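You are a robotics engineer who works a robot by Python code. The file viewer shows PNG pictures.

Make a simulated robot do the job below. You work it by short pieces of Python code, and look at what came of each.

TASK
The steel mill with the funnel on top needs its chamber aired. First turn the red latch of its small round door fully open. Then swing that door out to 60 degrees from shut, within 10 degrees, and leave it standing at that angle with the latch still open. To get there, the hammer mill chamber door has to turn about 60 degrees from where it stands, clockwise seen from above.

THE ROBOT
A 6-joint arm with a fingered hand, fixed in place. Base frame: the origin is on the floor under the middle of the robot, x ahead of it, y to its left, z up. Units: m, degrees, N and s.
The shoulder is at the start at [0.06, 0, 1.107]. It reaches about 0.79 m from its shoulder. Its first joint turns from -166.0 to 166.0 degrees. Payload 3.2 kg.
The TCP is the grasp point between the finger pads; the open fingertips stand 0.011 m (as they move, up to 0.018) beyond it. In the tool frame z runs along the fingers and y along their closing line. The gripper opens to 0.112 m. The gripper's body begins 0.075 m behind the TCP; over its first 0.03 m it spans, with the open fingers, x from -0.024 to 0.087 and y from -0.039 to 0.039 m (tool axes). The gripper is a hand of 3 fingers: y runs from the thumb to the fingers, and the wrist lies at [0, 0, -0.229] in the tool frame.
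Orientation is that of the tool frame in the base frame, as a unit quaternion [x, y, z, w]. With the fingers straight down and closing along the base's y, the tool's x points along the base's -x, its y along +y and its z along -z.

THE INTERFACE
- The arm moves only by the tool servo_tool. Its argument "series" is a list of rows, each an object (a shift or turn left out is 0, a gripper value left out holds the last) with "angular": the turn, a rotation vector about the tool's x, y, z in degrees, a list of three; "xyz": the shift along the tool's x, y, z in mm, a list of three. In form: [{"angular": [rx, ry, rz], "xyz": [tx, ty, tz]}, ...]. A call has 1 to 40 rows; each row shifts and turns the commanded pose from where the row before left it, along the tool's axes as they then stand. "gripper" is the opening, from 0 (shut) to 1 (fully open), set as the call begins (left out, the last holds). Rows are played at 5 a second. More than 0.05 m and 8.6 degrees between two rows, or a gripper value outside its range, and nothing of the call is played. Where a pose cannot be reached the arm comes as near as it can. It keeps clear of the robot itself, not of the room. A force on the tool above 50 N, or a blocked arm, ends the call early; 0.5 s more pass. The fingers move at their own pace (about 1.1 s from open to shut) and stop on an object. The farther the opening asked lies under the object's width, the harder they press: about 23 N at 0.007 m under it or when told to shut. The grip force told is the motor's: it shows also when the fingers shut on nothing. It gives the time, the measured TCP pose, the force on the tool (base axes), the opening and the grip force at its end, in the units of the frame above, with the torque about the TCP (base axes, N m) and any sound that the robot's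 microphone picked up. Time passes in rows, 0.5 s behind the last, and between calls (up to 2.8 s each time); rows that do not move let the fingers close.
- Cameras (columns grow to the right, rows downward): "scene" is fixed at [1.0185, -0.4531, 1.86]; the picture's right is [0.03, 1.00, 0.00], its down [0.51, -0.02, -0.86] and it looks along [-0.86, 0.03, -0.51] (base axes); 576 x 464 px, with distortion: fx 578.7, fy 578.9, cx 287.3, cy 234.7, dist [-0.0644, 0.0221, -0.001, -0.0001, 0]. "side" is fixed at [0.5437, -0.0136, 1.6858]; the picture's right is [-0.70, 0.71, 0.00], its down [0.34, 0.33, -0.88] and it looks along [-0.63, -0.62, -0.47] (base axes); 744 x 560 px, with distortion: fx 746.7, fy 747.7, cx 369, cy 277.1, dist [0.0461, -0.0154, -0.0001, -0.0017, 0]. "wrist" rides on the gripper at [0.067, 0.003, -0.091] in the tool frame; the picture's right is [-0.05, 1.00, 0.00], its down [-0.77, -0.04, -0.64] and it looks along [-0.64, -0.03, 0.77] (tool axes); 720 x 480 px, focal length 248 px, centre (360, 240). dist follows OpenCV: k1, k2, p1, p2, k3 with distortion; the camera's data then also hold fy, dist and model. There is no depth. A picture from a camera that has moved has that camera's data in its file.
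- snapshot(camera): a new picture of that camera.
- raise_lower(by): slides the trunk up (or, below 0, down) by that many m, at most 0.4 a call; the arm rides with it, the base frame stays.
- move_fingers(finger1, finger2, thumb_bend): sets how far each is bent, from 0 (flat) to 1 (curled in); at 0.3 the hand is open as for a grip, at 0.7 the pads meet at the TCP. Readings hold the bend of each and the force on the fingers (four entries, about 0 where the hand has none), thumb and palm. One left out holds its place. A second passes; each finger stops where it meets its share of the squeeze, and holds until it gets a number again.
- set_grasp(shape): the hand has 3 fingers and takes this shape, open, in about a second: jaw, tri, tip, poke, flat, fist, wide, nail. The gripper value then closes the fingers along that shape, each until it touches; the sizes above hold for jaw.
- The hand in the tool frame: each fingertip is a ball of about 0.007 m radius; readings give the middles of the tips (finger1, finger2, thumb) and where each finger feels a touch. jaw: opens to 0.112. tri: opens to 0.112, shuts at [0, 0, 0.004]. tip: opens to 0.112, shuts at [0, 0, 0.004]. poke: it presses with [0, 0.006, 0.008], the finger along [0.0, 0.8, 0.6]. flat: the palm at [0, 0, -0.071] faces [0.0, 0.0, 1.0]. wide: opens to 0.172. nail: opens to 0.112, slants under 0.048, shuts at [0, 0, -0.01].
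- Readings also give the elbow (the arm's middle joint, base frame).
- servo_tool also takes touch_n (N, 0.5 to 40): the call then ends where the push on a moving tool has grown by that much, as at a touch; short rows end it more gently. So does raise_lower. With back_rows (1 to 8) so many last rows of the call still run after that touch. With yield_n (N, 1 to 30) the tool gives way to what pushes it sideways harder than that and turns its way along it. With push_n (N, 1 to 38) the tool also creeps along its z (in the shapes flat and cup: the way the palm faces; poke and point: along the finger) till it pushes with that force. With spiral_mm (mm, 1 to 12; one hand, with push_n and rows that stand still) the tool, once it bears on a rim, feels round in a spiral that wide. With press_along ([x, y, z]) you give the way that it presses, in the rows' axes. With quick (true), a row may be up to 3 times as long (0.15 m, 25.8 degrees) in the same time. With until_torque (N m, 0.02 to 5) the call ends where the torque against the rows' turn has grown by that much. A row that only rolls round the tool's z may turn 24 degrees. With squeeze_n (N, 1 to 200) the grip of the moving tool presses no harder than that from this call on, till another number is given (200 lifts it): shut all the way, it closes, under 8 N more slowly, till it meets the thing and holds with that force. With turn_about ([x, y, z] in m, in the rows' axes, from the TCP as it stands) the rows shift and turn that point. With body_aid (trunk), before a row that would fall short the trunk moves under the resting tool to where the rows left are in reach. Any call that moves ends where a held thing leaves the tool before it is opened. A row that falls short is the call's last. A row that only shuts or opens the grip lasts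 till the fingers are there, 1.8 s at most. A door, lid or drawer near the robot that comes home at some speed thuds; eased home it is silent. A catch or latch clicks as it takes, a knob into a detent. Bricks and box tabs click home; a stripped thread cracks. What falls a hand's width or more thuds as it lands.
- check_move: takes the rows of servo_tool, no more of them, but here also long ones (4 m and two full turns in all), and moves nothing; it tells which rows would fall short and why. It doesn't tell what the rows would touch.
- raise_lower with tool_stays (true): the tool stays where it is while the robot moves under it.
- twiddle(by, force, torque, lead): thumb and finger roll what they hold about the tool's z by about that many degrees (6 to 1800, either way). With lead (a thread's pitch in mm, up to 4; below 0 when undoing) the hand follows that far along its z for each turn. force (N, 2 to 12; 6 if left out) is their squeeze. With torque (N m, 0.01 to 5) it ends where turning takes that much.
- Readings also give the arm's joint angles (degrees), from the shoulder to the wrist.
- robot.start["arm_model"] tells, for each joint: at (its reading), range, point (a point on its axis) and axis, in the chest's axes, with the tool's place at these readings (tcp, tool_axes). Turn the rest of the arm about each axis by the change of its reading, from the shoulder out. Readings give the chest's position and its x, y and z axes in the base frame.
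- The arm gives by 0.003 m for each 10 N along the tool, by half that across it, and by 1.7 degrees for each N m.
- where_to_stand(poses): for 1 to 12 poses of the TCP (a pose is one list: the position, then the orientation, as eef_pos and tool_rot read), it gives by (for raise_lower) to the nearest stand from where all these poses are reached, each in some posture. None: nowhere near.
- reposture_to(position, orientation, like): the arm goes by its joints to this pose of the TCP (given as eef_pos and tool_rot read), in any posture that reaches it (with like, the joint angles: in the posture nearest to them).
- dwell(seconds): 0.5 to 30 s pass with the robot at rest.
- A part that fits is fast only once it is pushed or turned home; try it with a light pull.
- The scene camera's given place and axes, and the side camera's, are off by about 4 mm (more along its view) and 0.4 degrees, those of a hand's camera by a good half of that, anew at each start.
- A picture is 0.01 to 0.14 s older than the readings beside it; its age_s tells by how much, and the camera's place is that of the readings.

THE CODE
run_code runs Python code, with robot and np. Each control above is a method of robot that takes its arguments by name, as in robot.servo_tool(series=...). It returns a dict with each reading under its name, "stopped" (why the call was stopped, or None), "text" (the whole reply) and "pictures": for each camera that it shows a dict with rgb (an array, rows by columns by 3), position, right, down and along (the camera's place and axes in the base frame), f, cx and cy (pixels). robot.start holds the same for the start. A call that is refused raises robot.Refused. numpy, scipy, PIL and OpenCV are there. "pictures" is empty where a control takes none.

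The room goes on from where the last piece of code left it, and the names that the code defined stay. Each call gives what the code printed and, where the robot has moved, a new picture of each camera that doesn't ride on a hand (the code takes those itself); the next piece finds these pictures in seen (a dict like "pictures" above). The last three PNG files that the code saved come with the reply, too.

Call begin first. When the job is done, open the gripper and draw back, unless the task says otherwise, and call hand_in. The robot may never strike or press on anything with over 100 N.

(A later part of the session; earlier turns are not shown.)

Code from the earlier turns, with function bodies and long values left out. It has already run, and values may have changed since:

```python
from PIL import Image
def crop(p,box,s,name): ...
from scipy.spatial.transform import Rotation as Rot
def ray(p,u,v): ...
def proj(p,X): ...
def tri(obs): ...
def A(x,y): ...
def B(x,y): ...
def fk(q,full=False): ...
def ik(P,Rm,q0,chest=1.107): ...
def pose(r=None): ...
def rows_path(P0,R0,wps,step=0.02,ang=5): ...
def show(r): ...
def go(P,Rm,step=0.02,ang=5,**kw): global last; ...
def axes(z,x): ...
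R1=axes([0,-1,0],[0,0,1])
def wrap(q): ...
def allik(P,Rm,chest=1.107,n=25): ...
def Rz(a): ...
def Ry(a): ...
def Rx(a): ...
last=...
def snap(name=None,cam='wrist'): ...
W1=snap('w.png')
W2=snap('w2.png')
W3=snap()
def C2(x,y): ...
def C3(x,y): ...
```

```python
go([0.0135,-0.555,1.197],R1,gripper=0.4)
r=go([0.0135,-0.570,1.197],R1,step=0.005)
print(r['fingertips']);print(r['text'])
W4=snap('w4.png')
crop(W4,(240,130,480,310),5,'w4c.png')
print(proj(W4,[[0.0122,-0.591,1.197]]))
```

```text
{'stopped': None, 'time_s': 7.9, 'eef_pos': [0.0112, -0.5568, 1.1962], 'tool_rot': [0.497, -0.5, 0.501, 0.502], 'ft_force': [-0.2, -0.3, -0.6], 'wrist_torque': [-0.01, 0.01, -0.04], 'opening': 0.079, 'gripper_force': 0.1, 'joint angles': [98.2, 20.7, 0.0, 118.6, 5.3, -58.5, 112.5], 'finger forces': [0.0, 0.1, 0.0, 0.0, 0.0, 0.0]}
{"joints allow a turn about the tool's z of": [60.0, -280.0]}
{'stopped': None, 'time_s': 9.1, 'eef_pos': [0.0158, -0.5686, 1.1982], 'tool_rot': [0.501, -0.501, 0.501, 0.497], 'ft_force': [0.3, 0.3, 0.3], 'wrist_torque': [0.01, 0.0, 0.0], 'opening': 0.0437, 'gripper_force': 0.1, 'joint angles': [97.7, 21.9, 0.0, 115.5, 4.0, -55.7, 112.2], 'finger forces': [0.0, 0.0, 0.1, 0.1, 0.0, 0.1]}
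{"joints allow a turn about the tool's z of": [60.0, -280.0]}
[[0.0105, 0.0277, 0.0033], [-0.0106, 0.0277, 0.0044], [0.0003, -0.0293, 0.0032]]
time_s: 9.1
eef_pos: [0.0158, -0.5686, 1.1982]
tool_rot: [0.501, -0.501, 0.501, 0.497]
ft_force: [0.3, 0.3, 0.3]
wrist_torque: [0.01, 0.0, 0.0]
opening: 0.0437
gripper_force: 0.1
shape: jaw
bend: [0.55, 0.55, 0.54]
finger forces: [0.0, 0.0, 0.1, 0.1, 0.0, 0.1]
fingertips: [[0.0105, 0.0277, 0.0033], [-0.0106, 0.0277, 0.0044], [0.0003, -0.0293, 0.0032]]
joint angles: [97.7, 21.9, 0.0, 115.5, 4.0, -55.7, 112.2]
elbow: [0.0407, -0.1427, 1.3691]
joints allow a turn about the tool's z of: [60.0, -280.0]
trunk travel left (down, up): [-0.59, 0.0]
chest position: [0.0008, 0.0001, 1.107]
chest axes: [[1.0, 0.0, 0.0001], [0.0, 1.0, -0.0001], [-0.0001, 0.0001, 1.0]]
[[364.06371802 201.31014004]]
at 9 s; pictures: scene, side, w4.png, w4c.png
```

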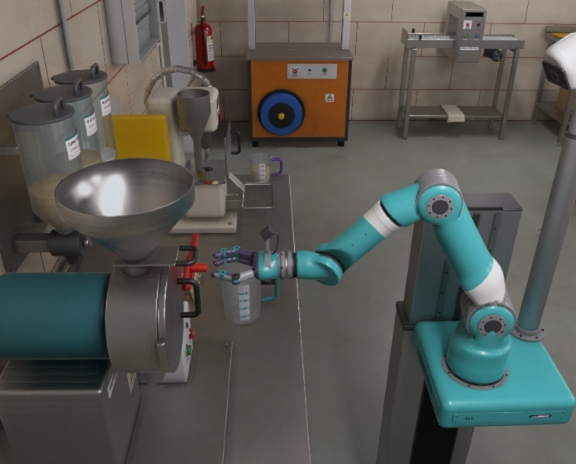

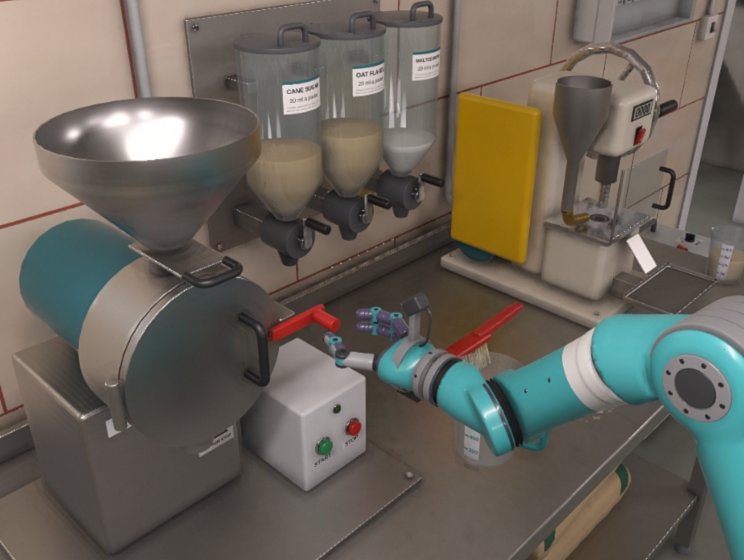

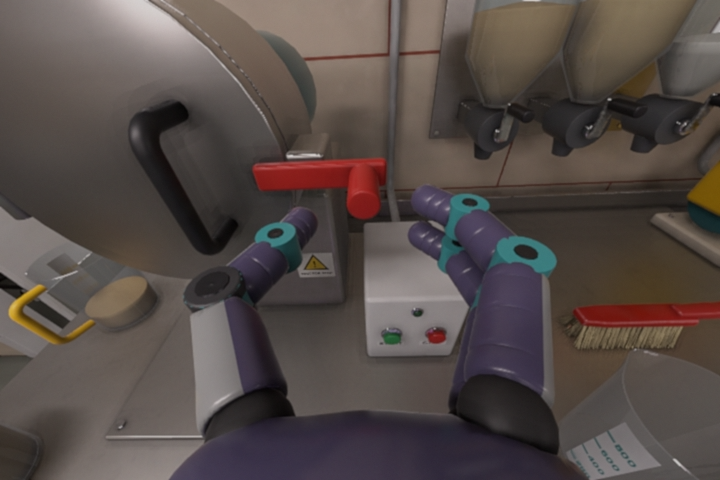

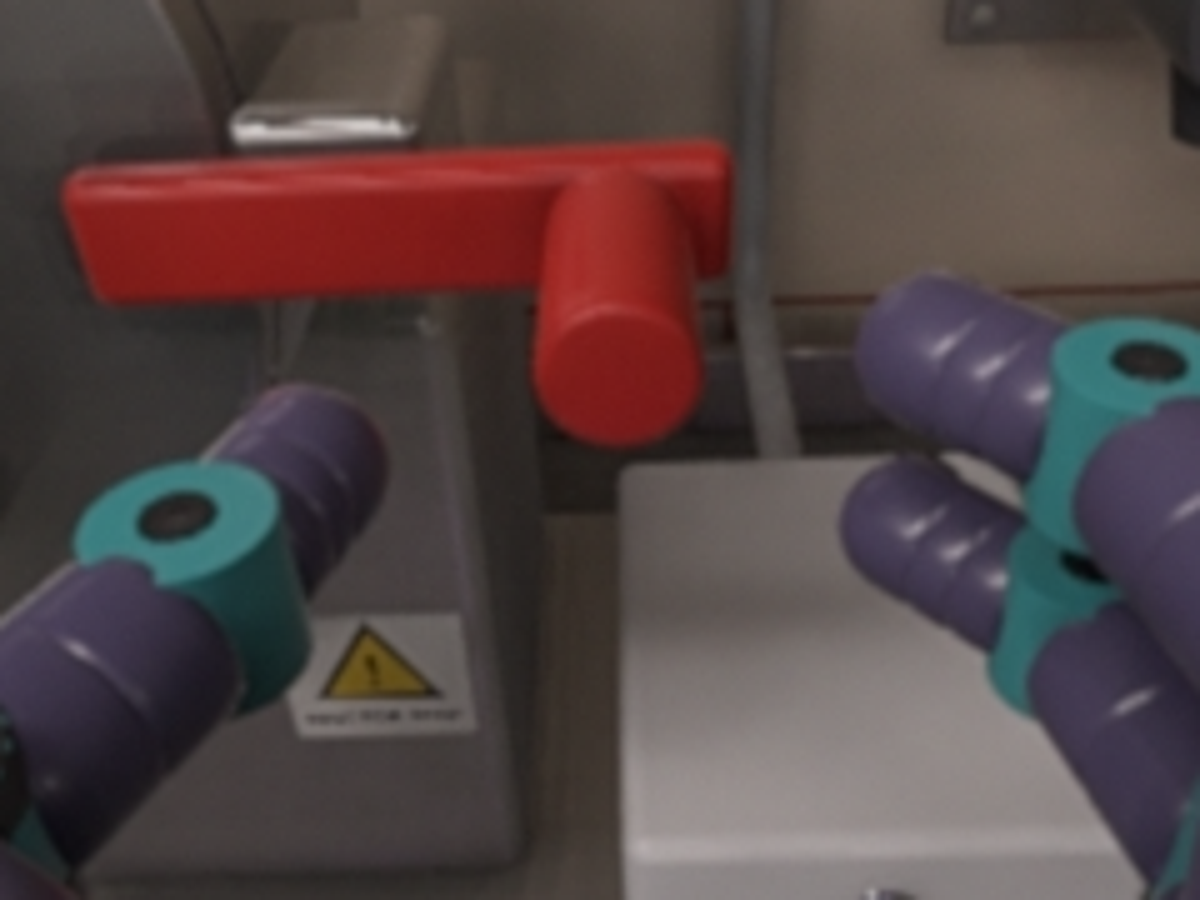

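```python
def C4(x,y):return (W4,240+(x+.5)/5-.5,130+(y+.5)/5-.5)
print('knob',tri([C2(848,533),C3(786,437),C4(618,375)]))
print('blockL',tri([C2(494,345),C3(507,305),C4(232,135)]))
print('blockR',tri([C2(634,338),C3(645,303),C4(417,130)]))
print('bar BL',tri([C2(382,470),C3(412,440),C4(100,305)]))
CP=np.array([0.0153,-0.5695,1.1979]);CR=R1.copy()
def mv(wps,step=0.02,ang=5,hold=0,**kw):
    global last,CP,CR
    wps=[(np.array(P,float),Rm) for P,Rm in wps]
    rows=rows_path(CP,CR,wps,step,ang)+[{'xyz':[0,0,0]}]*hold
    for i in range(0,len(rows),40):
        last=robot.servo_tool(series=rows[i:i+40],**kw)
        if last['stopped']: break
    if last['stopped'] or 'yield_n' in kw: CP,CR=pose()
    else: CP,CR=wps[-1]
    show(last);return last
mv([([0.0135,-0.585,1.1965],R1),([0.0135,-0.604,1.1965],R1)],step=0.005,touch_n=5,hold=3)
W5=snap();crop(W5,(240,130,480,310),4,'w5c.png')
```

```text
knob (array([ 0.01248788, -0.58921475,  1.19706084]), [0.0007, 0.0001, 0.0008])
blockL (array([ 0.06138791, -0.6330596 ,  1.20748292]), [0.0003, 0.0004, 0.0005])
blockR (array([ 0.03839917, -0.63508377,  1.20648538]), [0.0004, 0.0005, 0.0008])
bar BL (array([ 0.08120734, -0.6250119 ,  1.18913277]), [0.0007, 0.0005, 0.001])
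{'stopped': None, 'time_s': 11.5, 'eef_pos': [0.0117, -0.6037, 1.1977], 'tool_rot': [0.502, -0.5, 0.501, 0.497], 'ft_force': [0.3, -0.1, 0.5], 'wrist_torque': [0.01, -0.01, 0.02], 'opening': 0.0451, 'gripper_force': 0.0, 'joint angles': [97.3, 27.4, 0.0, 106.3, 2.6, -51.2, 111.5], 'finger forces': [0.1, 0.0, 0.0, 0.1, 0.1, 0.0]}
{'mean force': [0.22, -0.06, -0.19], "joints allow a turn about the tool's z of": [60.0, -280.0]}
at 12 s; pictures: scene, side, w5c.png
```

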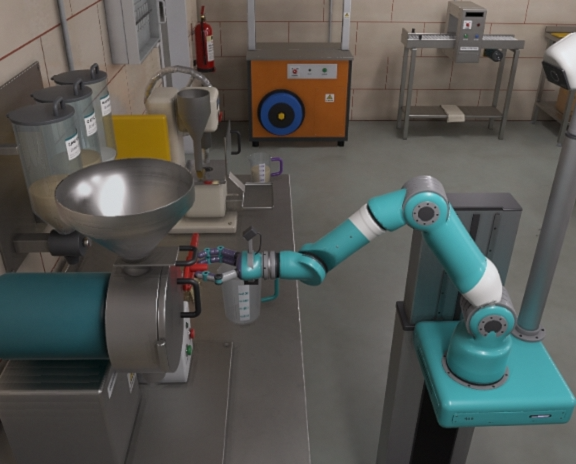

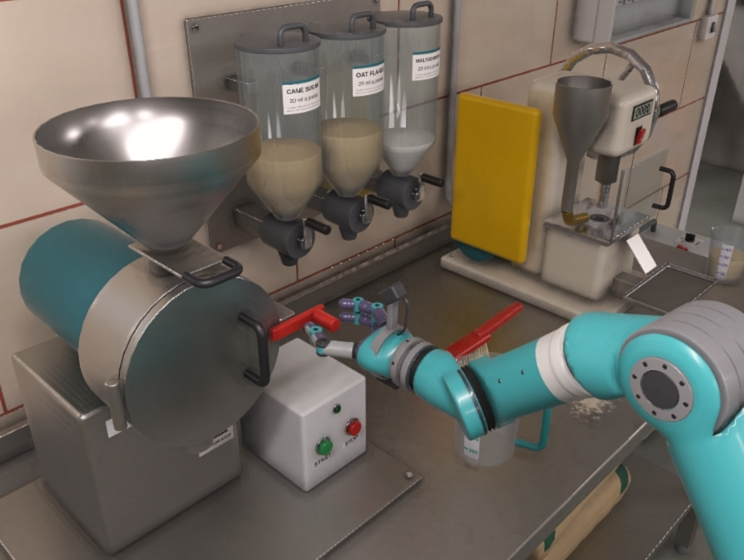

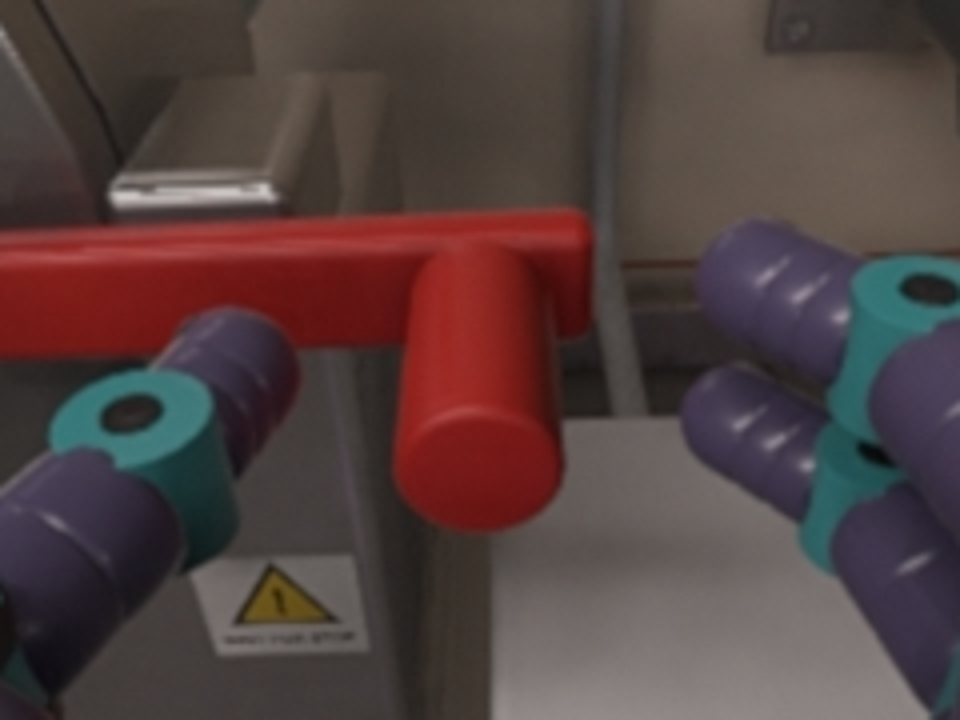

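```python
r=mv([([0.0145,-0.604,1.196],R1)],hold=7,gripper=0,squeeze_n=12)
print(r['text'])
W6=snap();crop(W6,(240,130,480,310),4,'w6c.png')
```

```text
{'stopped': None, 'time_s': 13.6, 'eef_pos': [0.0148, -0.6033, 1.1983], 'tool_rot': [0.502, -0.5, 0.501, 0.497], 'ft_force': [-0.7, -0.4, 1.1], 'wrist_torque': [-0.02, 0.01, -0.01], 'opening': 0.0134, 'gripper_force': 1.3, 'joint angles': [97.2, 27.4, 0.0, 106.3, 2.8, -51.2, 111.3], 'finger forces': [0.6, 0.1, 0.0, 0.1, 0.1, 0.0]}
{'mean force': [-0.05, 0.14, 0.02], 'touch': [[0.0054, 0.0039, 0.0039], None, None], "joints allow a turn about the tool's z of": [60.0, -280.0]}
time_s: 13.6
eef_pos: [0.0148, -0.6033, 1.1983]
tool_rot: [0.502, -0.5, 0.501, 0.497]
ft_force: [-0.7, -0.4, 1.1]
mean force: [-0.05, 0.14, 0.02]
wrist_torque: [-0.02, 0.01, -0.01]
opening: 0.0134
gripper_force: 1.3
shape: jaw
bend: [0.69, 0.66, 0.63]
finger forces: [0.6, 0.1, 0.0, 0.1, 0.1, 0.0]
fingertips: [[0.0104, 0.008, 0.0043], [-0.0101, 0.012, 0.0041], [-0.0001, -0.0173, 0.0031]]
touch: [[0.0054, 0.0039, 0.0039], -, -]
joint angles: [97.2, 27.4, 0.0, 106.3, 2.8, -51.2, 111.3]
elbow: [0.0372, -0.1671, 1.3528]
joints allow a turn about the tool's z of: [60.0, -280.0]
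trunk travel left (down, up): [-0.59, 0.0]
chest position: [0.0008, 0.0001, 1.107]
chest axes: [[1.0, -0.0001, 0.0001], [0.0001, 1.0, 0.0], [-0.0001, 0.0, 1.0]]
at 14 s; pictures: scene, side, w6c.png
```

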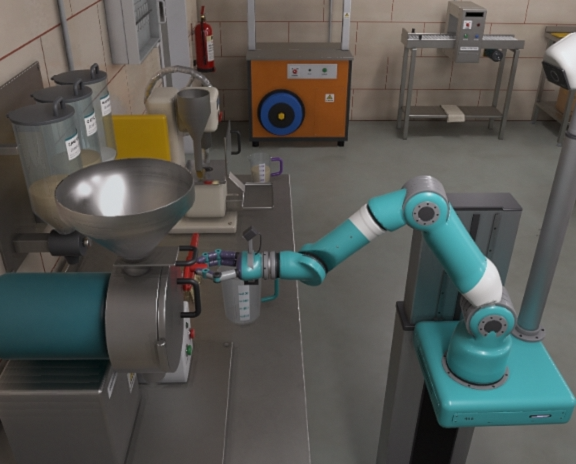

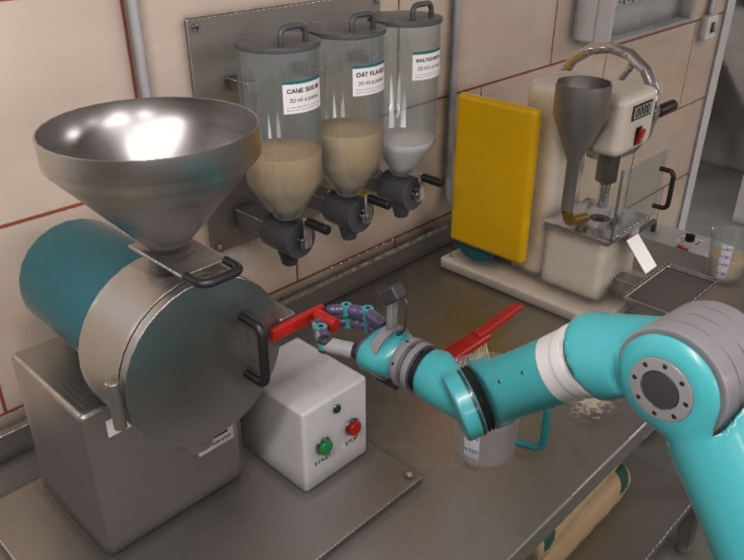

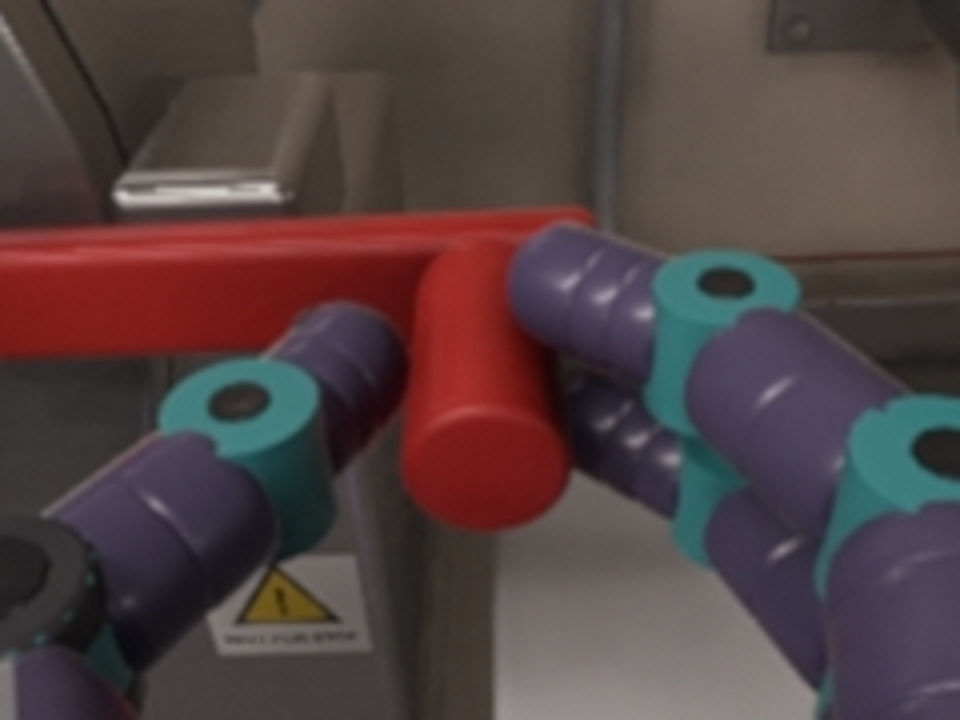

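```python
last=robot.dwell(seconds=1.5);print(last['text'])
W6=snap();crop(W6,(240,130,480,310),4,'w6c.png')
```

```text
time_s: 15.1
eef_pos: [0.015, -0.6036, 1.1985]
tool_rot: [0.502, -0.501, 0.5, 0.497]
ft_force: [-0.5, -1.1, 1.4]
mean force: [-0.19, -0.7, 1.07]
wrist_torque: [0.01, -0.03, 0.01]
opening: 0.012
gripper_force: 8.6
shape: jaw
bend: [0.71, 0.68, 0.64]
finger forces: [3.0, 3.7, 0.0, 0.0, 6.0, 0.1]
fingertips: [[0.0093, 0.0053, 0.0033], [-0.0107, 0.0095, 0.0032], [-0.0004, -0.016, 0.0027]]
touch: [[0.0051, 0.0034, 0.0032], [-0.0077, 0.007, 0.0041], [-0.0008, -0.0097, 0.0029]]
joint angles: [97.1, 27.4, 0.0, 106.2, 2.8, -51.2, 111.3]
elbow: [0.0372, -0.1671, 1.3528]
trunk travel left (down, up): [-0.59, 0.0]
chest position: [0.0008, 0.0, 1.107]
chest axes: [[1.0, 0.0, 0.0001], [0.0, 1.0, 0.0], [-0.0001, 0.0, 1.0]]
at 15 s; pictures: scene, side, w6c.png
```

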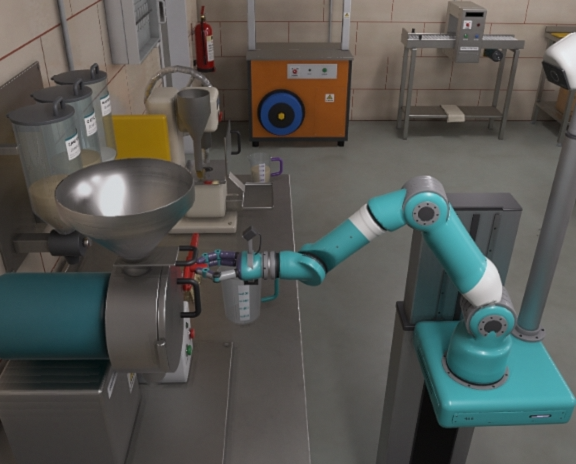

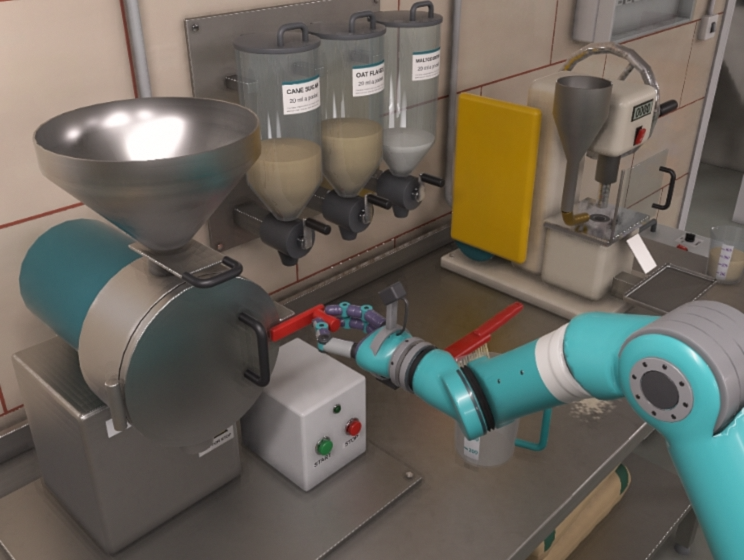

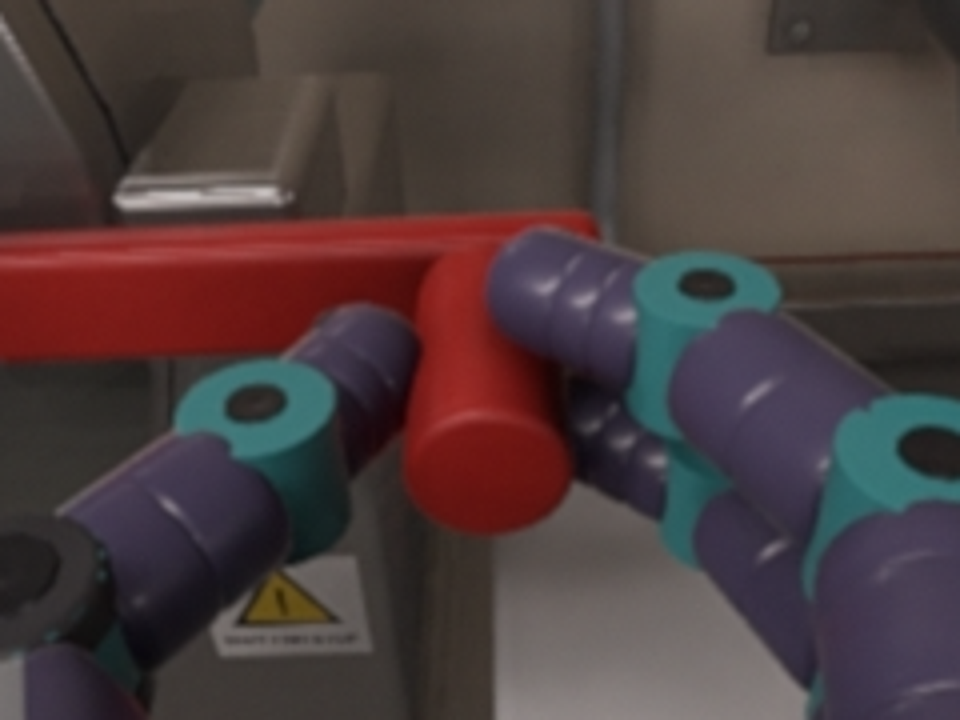

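```python
PIV=np.array([0.0502,-0.604,1.1968])
G0=CP.copy()
def latch_pose(a): return PIV+Ry(a)@(G0-PIV),Ry(a)@R1
r=mv([latch_pose(a) for a in np.arange(1,12.1,1)],touch_n=5,hold=3)
print(r['text'])
W7=snap();crop(W7,(180,130,480,310),4,'w7c.png')
```

```text
{'stopped': None, 'time_s': 18.2, 'eef_pos': [0.0148, -0.6055, 1.2024], 'tool_rot': [0.55, -0.446, 0.446, 0.547], 'ft_force': [-0.4, -1.9, -0.4], 'wrist_torque': [0.0, -0.03, 0.01], 'opening': 0.0109, 'gripper_force': 8.5, 'joint angles': [96.9, 26.6, 0.0, 106.1, 3.0, -50.2, 98.9], 'finger forces': [2.2, 6.5, 0.0, 0.1, 6.8, 0.1]}
{'mean force': [-0.05, -1.35, -0.89], 'touch': [[0.005, 0.0037, 0.0042], [-0.0071, 0.0075, 0.004], [-0.0005, -0.01, 0.0029]], "joints allow a turn about the tool's z of": [70.0, -270.0]}
time_s: 18.2
eef_pos: [0.0148, -0.6055, 1.2024]
tool_rot: [0.55, -0.446, 0.446, 0.547]
ft_force: [-0.4, -1.9, -0.4]
mean force: [-0.05, -1.35, -0.89]
wrist_torque: [0.0, -0.03, 0.01]
opening: 0.0109
gripper_force: 8.5
shape: jaw
bend: [0.71, 0.68, 0.64]
finger forces: [2.2, 6.5, 0.0, 0.1, 6.8, 0.1]
fingertips: [[0.0099, 0.0054, 0.0043], [-0.0107, 0.0095, 0.0032], [-0.0004, -0.016, 0.0027]]
touch: [[0.005, 0.0037, 0.0042], [-0.0071, 0.0075, 0.004], [-0.0005, -0.01, 0.0029]]
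joint angles: [96.9, 26.6, 0.0, 106.1, 3.0, -50.2, 98.9]
elbow: [0.0395, -0.1605, 1.358]
joints allow a turn about the tool's z of: [70.0, -270.0]
trunk travel left (down, up): [-0.59, 0.0]
chest position: [0.0008, -0.0002, 1.107]
chest axes: [[1.0, 0.0, 0.0001], [0.0, 1.0, 0.0003], [-0.0001, -0.0003, 1.0]]
at 18 s; pictures: scene, side, w7c.png
```

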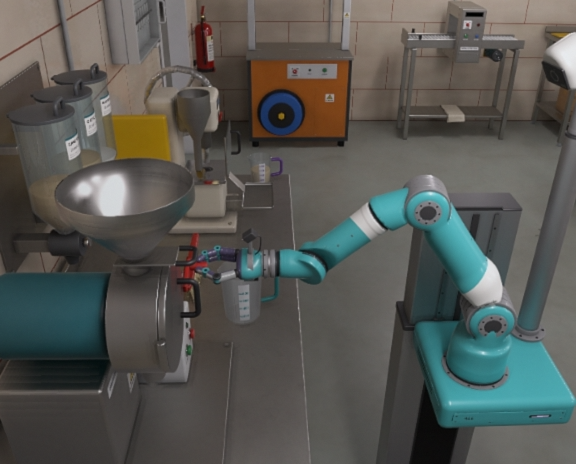

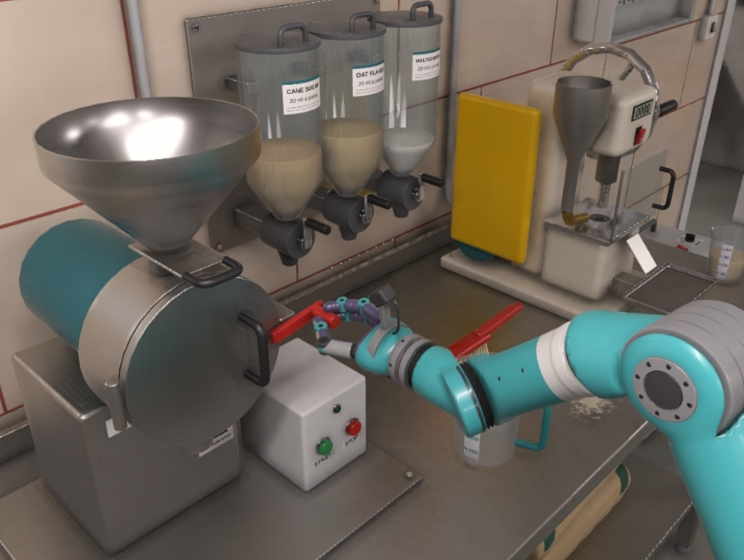

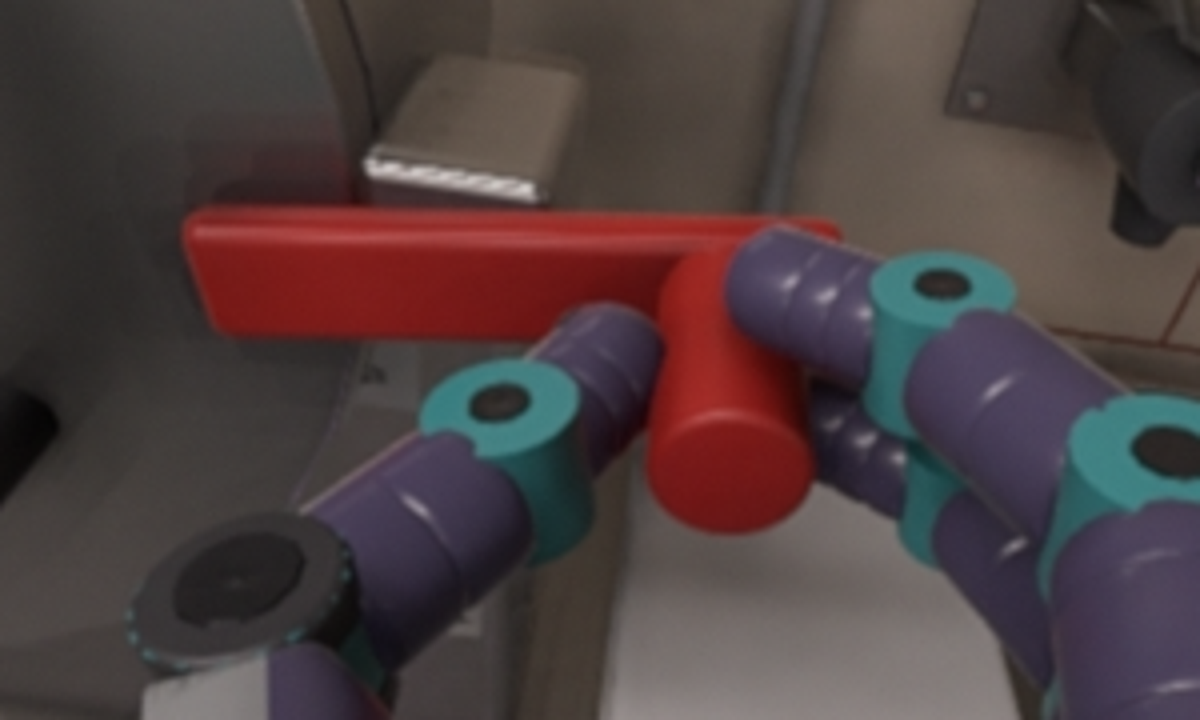

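```python
r=mv([latch_pose(a) for a in np.arange(14,50.1,2)],touch_n=6,hold=3)
print(r['fingertips'])
W7=snap();crop(W7,(180,130,480,310),4,'w7c.png')
```

```text
{'stopped': None, 'time_s': 22.8, 'eef_pos': [0.0271, -0.6041, 1.2214], 'tool_rot': [0.667, -0.24, 0.244, 0.662], 'ft_force': [0.3, -2.3, -0.8], 'wrist_torque': [0.01, -0.09, 0.0], 'opening': 0.0106, 'gripper_force': 12.0, 'joint angles': [95.3, 24.4, 0.0, 104.9, 3.2, -45.9, 58.9], 'finger forces': [3.0, 8.5, 0.1, 0.0, 9.8, 0.0]}
{'mean force': [0.38, -1.36, -0.83], 'touch': [[0.0059, 0.003, 0.0041], [-0.0072, 0.0065, 0.0037], [-0.0004, -0.0099, 0.0037]], "joints allow a turn about the tool's z of": [110.0, -230.0]}
[[0.0099, 0.0054, 0.0043], [-0.0107, 0.0095, 0.0032], [-0.0001, -0.0147, 0.0024]]
at 23 s; pictures: scene, side, w7c.png
```

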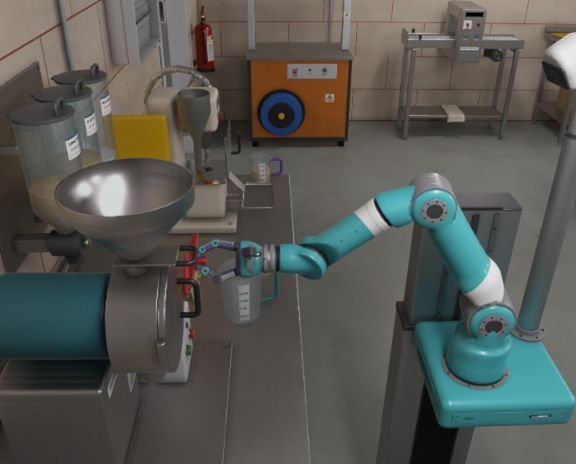

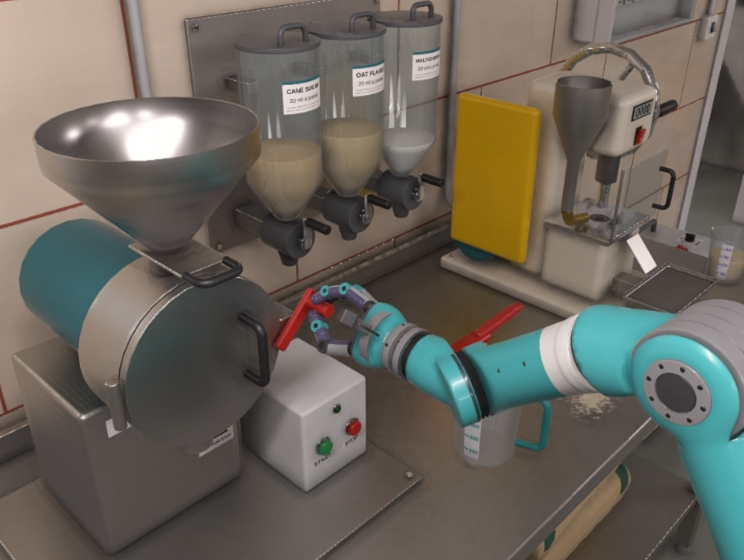

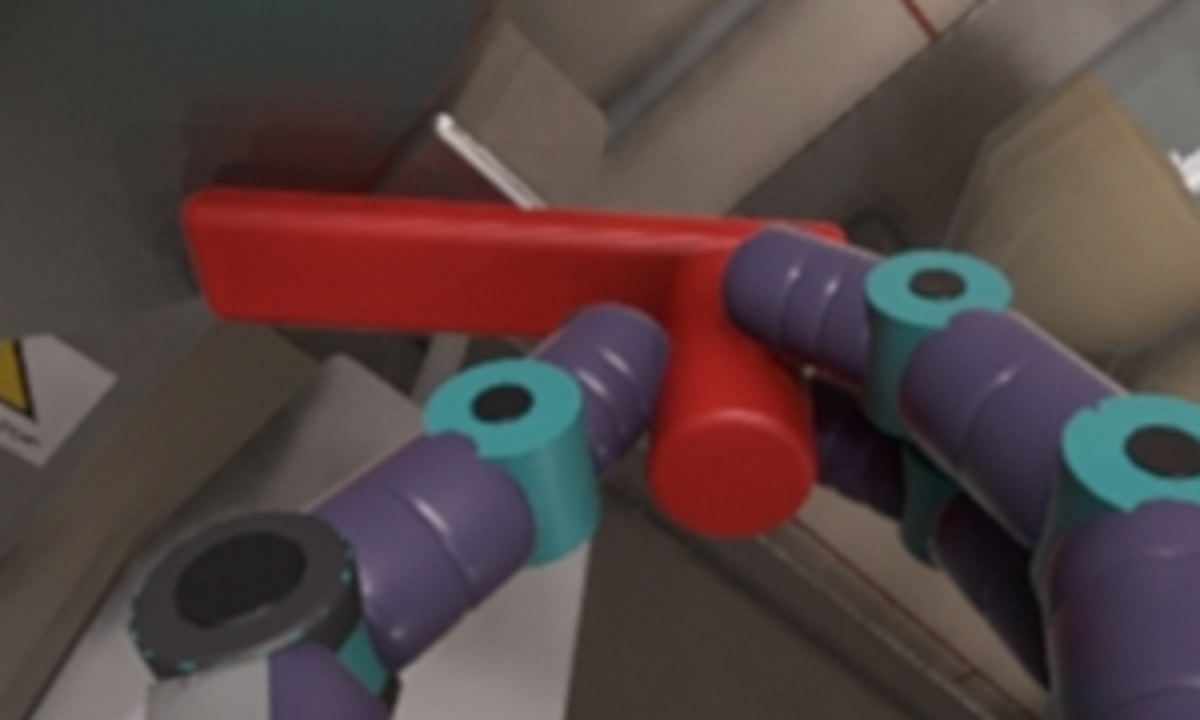

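```python
r=mv([latch_pose(a) for a in np.arange(52,86.1,2)],touch_n=6,hold=3)
a=86
while not r['stopped'] and a<110:
    a+=4
    r=mv([latch_pose(a-2),latch_pose(a)],touch_n=6,hold=3)
    F=np.array(r.get('mean force',r['ft_force']));t=Ry(a)@np.array([0,0,1.])
    print('a',a,'tangential',F@t)
    if F@t<-4: break
W8=snap('w8.png');crop(W8,(180,130,480,310),4,'w8c.png')
```

```text
{'stopped': None, 'time_s': 27.2, 'eef_pos': [0.0464, -0.6056, 1.2307], 'tool_rot': [0.709, -0.025, 0.027, 0.704], 'ft_force': [-0.1, 0.4, -2.0], 'wrist_torque': [0.01, -0.06, 0.0], 'opening': 0.0115, 'gripper_force': 11.9, 'joint angles': [92.3, 23.3, 0.0, 104.3, 7.2, -43.3, 18.7], 'finger forces': [3.0, 9.3, 0.0, 0.0, 12.5, 0.0]}
{'mean force': [0.44, -0.15, -2.6], 'touch': [[0.0059, 0.0032, 0.0041], [-0.006, 0.0058, 0.0024], [-0.0007, -0.0105, 0.0031]], "joints allow a turn about the tool's z of": [150.0, -190.0]}
{'stopped': None, 'time_s': 28.4, 'eef_pos': [0.0478, -0.6048, 1.2315], 'tool_rot': [0.709, -0.001, 0.003, 0.706], 'ft_force': [0.1, -0.6, -3.2], 'wrist_torque': [0.01, -0.06, -0.01], 'opening': 0.0114, 'gripper_force': 11.7, 'joint angles': [91.9, 23.3, 0.0, 104.4, 8.0, -43.5, 14.2], 'finger forces': [2.7, 8.7, 0.0, 0.0, 12.2, 0.1]}
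{'mean force': [0.06, -0.39, -3.72], 'touch': [[0.0054, 0.0024, 0.0036], [-0.0064, 0.0064, 0.003], [-0.0008, -0.0104, 0.0028]], "joints allow a turn about the tool's z of": [160.0, -180.0]}
a 90 tangential 0.05999999999999917
{'stopped': None, 'time_s': 29.6, 'eef_pos': [0.0504, -0.6047, 1.2317], 'tool_rot': [0.709, 0.025, -0.023, 0.705], 'ft_force': [0.6, 1.4, -4.2], 'wrist_torque': [0.03, -0.07, -0.01], 'opening': 0.0114, 'gripper_force': 11.9, 'joint angles': [91.5, 23.3, 0.0, 104.3, 8.6, -43.5, 9.6], 'finger forces': [2.5, 8.7, 0.1, 0.0, 13.1, 0.0]}
{'mean force': [0.37, -0.03, -4.19], 'touch': [[0.006, 0.0026, 0.0037], [-0.0068, 0.0061, 0.0027], [-0.0006, -0.0098, 0.0029]], "joints allow a turn about the tool's z of": [160.0, -180.0]}
a 94 tangential 0.6613783235840199
{'stopped': None, 'time_s': 30.8, 'eef_pos': [0.0531, -0.6047, 1.231], 'tool_rot': [0.708, 0.049, -0.046, 0.703], 'ft_force': [1.1, 0.0, -1.5], 'wrist_torque': [-0.02, -0.1, -0.01], 'opening': 0.0114, 'gripper_force': 12.7, 'joint angles': [91.2, 23.3, 0.0, 104.3, 9.1, -43.4, 5.3], 'finger forces': [3.0, 10.0, 0.0, 0.0, 11.5, 0.0]}
{'mean force': [0.46, 0.5, -1.28], 'touch': [[0.0053, 0.0024, 0.0042], [-0.007, 0.0059, 0.003], [-0.001, -0.0092, 0.0031]], "joints allow a turn about the tool's z of": [160.0, -170.0]}
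a 98 tangential 0.6336648808500062
{'stopped': None, 'time_s': 32.0, 'eef_pos': [0.0544, -0.6043, 1.2305], 'tool_rot': [0.703, 0.072, -0.074, 0.704], 'ft_force': [-3.2, -1.3, -0.6], 'wrist_torque': [0.0, -0.07, -0.06], 'opening': 0.0113, 'gripper_force': 12.0, 'joint angles': [90.8, 23.4, 0.0, 104.6, 10.2, -44.2, 0.6], 'finger forces': [1.8, 11.3, 0.0, 0.1, 11.1, 0.0]}
{'mean force': [-2.76, -1.85, 0.06], 'touch': [[0.0053, 0.0026, 0.0039], [-0.0082, 0.0068, 0.0029], [-0.0016, -0.0099, 0.0031]], "joints allow a turn about the tool's z of": [170.0, -170.0]}
a 102 tangential -2.712162079474369
{'stopped': None, 'time_s': 33.2, 'eef_pos': [0.0535, -0.6056, 1.2305], 'tool_rot': [0.701, 0.095, -0.096, 0.7], 'ft_force': [-6.1, -2.2, -0.3], 'wrist_torque': [0.02, -0.07, 0.0], 'opening': 0.0114, 'gripper_force': 12.3, 'joint angles': [90.5, 23.4, 0.0, 104.6, 10.8, -44.1, -3.6], 'finger forces': [0.4, 11.2, 0.0, 0.0, 10.5, 0.0]}
{'mean force': [-6.23, -1.55, -0.35], 'touch': [[0.0042, 0.0007, 0.0026], [-0.008, 0.0075, 0.0033], [-0.0015, -0.0099, 0.0034]], "joints allow a turn about the tool's z of": [170.0, -170.0]}
a 106 tangential -5.892187291159779
at 33 s; pictures: scene, side, w8.png, w8c.png
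```

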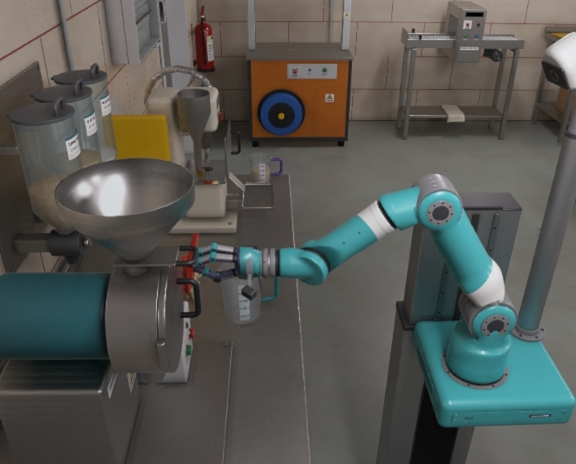

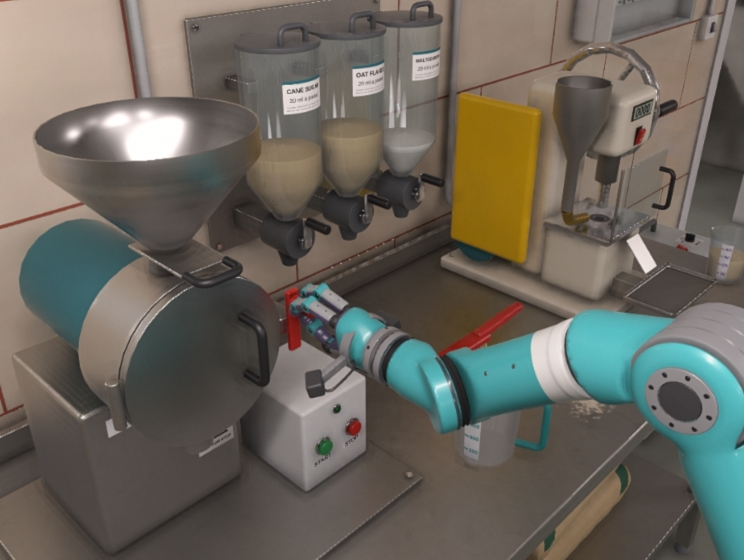

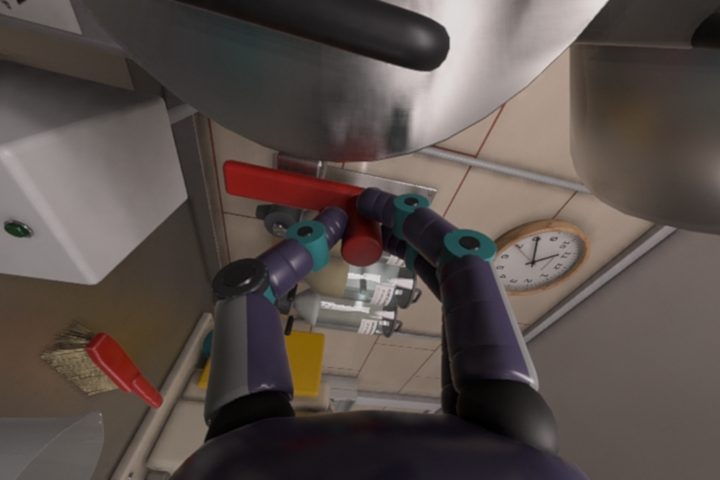

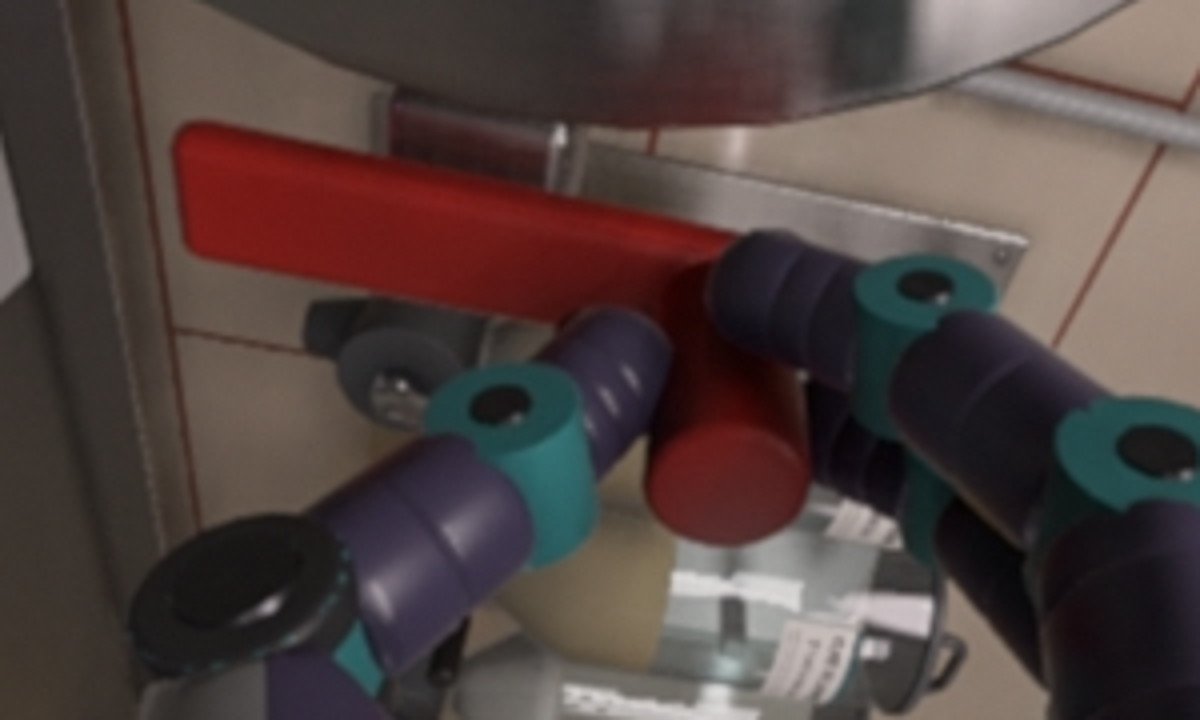

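```python
r=mv([latch_pose(103)],hold=2)
r=mv([latch_pose(103)],hold=6,gripper=0.4)
P,Rm=latch_pose(103)
r=mv([(P+[0,0.055,0],Rm)],step=0.006,touch_n=5,hold=1)
r=mv([([0.07,-0.52,1.215],R1)],step=0.01,ang=7,hold=2)
W9=snap('w9.png');crop(W9,(220,70,480,290),4,'w9c.png')
```

```text
{'stopped': None, 'time_s': 33.9, 'eef_pos': [0.0533, -0.6056, 1.2307], 'tool_rot': [0.703, 0.082, -0.078, 0.702], 'ft_force': [-4.4, -2.4, -2.0], 'wrist_torque': [0.0, -0.02, -0.01], 'opening': 0.0113, 'gripper_force': 11.6, 'joint angles': [91.0, 23.4, 0.0, 104.6, 9.4, -44.1, 0.1], 'finger forces': [0.6, 9.5, 0.2, 0.0, 10.4, 0.0]}
{'mean force': [-3.96, -1.38, -1.79], 'touch': [[0.0039, 0.001, 0.003], [-0.0079, 0.0064, 0.0036], [-0.0021, -0.0105, 0.0037]], "joints allow a turn about the tool's z of": [170.0, -170.0]}
{'stopped': None, 'time_s': 36.9, 'eef_pos': [0.0558, -0.6038, 1.2294], 'tool_rot': [0.703, 0.082, -0.078, 0.702], 'ft_force': [0.0, 0.6, 0.2], 'wrist_torque': [-0.01, 0.0, 0.0], 'opening': 0.0449, 'gripper_force': 0.0, 'joint angles': [91.0, 23.4, 0.0, 104.7, 9.3, -44.3, 0.2], 'finger forces': [0.1, 0.1, 0.1, 0.0, 0.0, 0.0]}
{'mean force': [-0.57, -0.28, -0.15], "joints allow a turn about the tool's z of": [170.0, -170.0]}
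{'stopped': None, 'time_s': 39.5, 'eef_pos': [0.0557, -0.5489, 1.2302], 'tool_rot': [0.703, 0.082, -0.078, 0.702], 'ft_force': [0.9, 0.2, 0.8], 'wrist_torque': [0.05, 0.0, -0.01], 'opening': 0.0447, 'gripper_force': 0.0, 'joint angles': [91.0, 14.5, 0.0, 118.7, 11.2, -50.3, 1.7], 'finger forces': [0.0, 0.1, 0.0, 0.1, 0.0, 0.0]}
{"joints allow a turn about the tool's z of": [170.0, -170.0]}
{'stopped': None, 'time_s': 43.1, 'eef_pos': [0.0681, -0.5205, 1.2137], 'tool_rot': [0.501, -0.5, 0.502, 0.497], 'ft_force': [-0.6, -0.6, -0.1], 'wrist_torque': [0.0, 0.02, 0.0], 'opening': 0.0447, 'gripper_force': 0.0, 'joint angles': [88.6, 12.0, 0.0, 127.1, 16.8, -57.3, 104.5], 'finger forces': [0.0, 0.0, 0.0, 0.1, 0.1, 0.0]}
{'mean force': [-0.09, -0.18, 0.41], "joints allow a turn about the tool's z of": [60.0, -270.0]}
at 43 s; pictures: scene, side, w9.png, w9c.png
```

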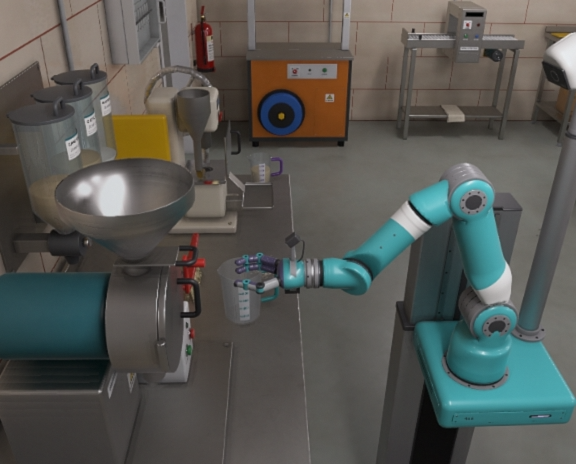

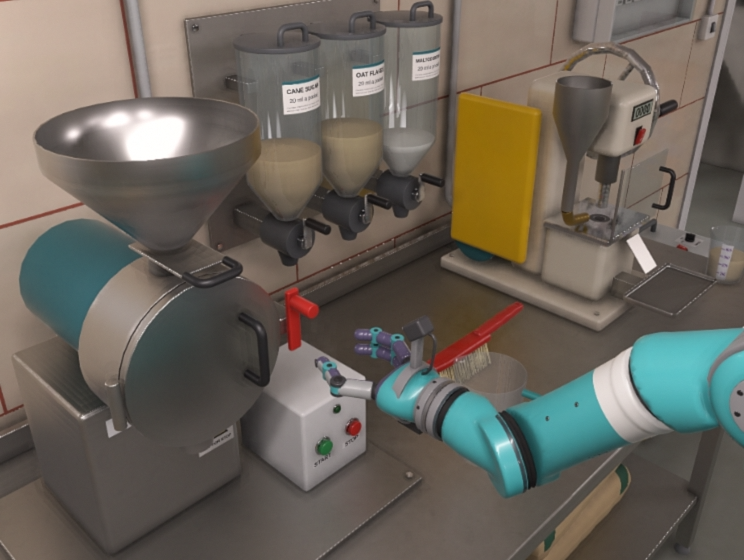

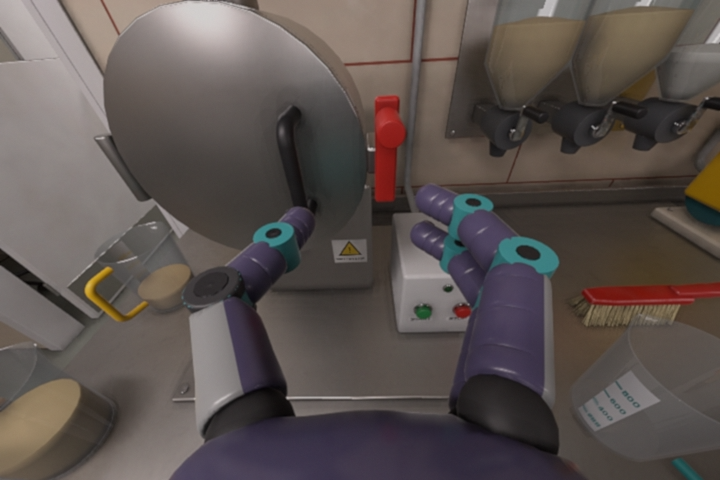

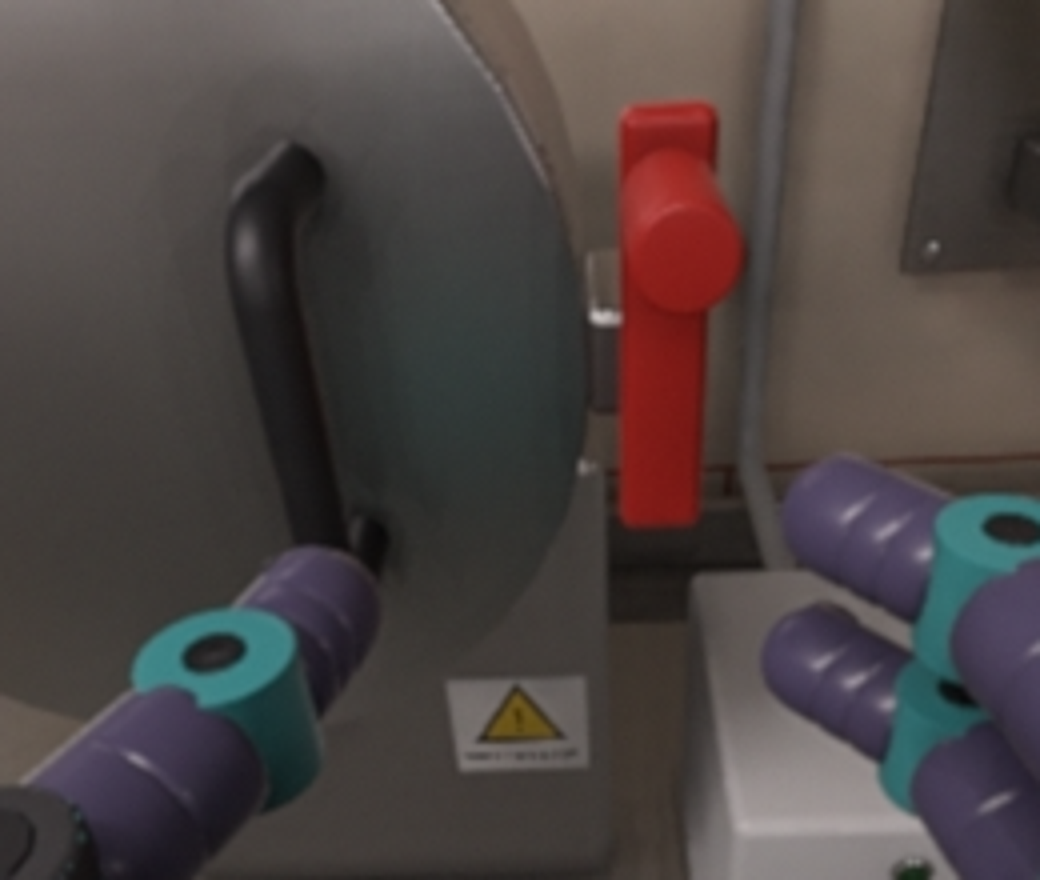

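```python
def C9(x,y):return (W9,220+(x+.5)/4-.5,70+(y+.5)/4-.5)
def hit(ob,ax,val):
    o,r=ray(*ob);return o+r*(val-o[ax])/r[ax]
t=hit(C9(669,115),1,-0.626);b=hit(C9(660,525),1,-0.626);print(t,b,'latch angle',np.degrees(np.arctan2(t[2]-b[2],-(t[0]-b[0]))))
r=mv([([0.25,-0.52,1.21],R1)],step=0.015,hold=2)
W10=snap('w10.png');crop(W10,(260,80,560,280),4,'w10c.png')
crop(W9,(70,100,190,230),6,'w9h.png')
```

```text
[ 0.04849593 -0.626       1.24618664] [ 0.04880423 -0.626       1.16437206] latch angle 89.78409647769173
{'stopped': None, 'time_s': 46.1, 'eef_pos': [0.2474, -0.5193, 1.2078], 'tool_rot': [0.502, -0.499, 0.501, 0.498], 'ft_force': [0.7, 0.6, 0.5], 'wrist_torque': [-0.01, 0.0, -0.01], 'opening': 0.0447, 'gripper_force': 0.1, 'joint angles': [57.4, 20.9, 0.0, 114.5, 58.7, -62.6, 79.0], 'finger forces': [0.1, 0.0, 0.0, 0.1, 0.1, 0.1]}
{'mean force': [0.39, -0.18, 0.51], "joints allow a turn about the tool's z of": [90.0, -250.0]}
at 46 s; pictures: scene, side, w10.png, w10c.png, w9h.png
```

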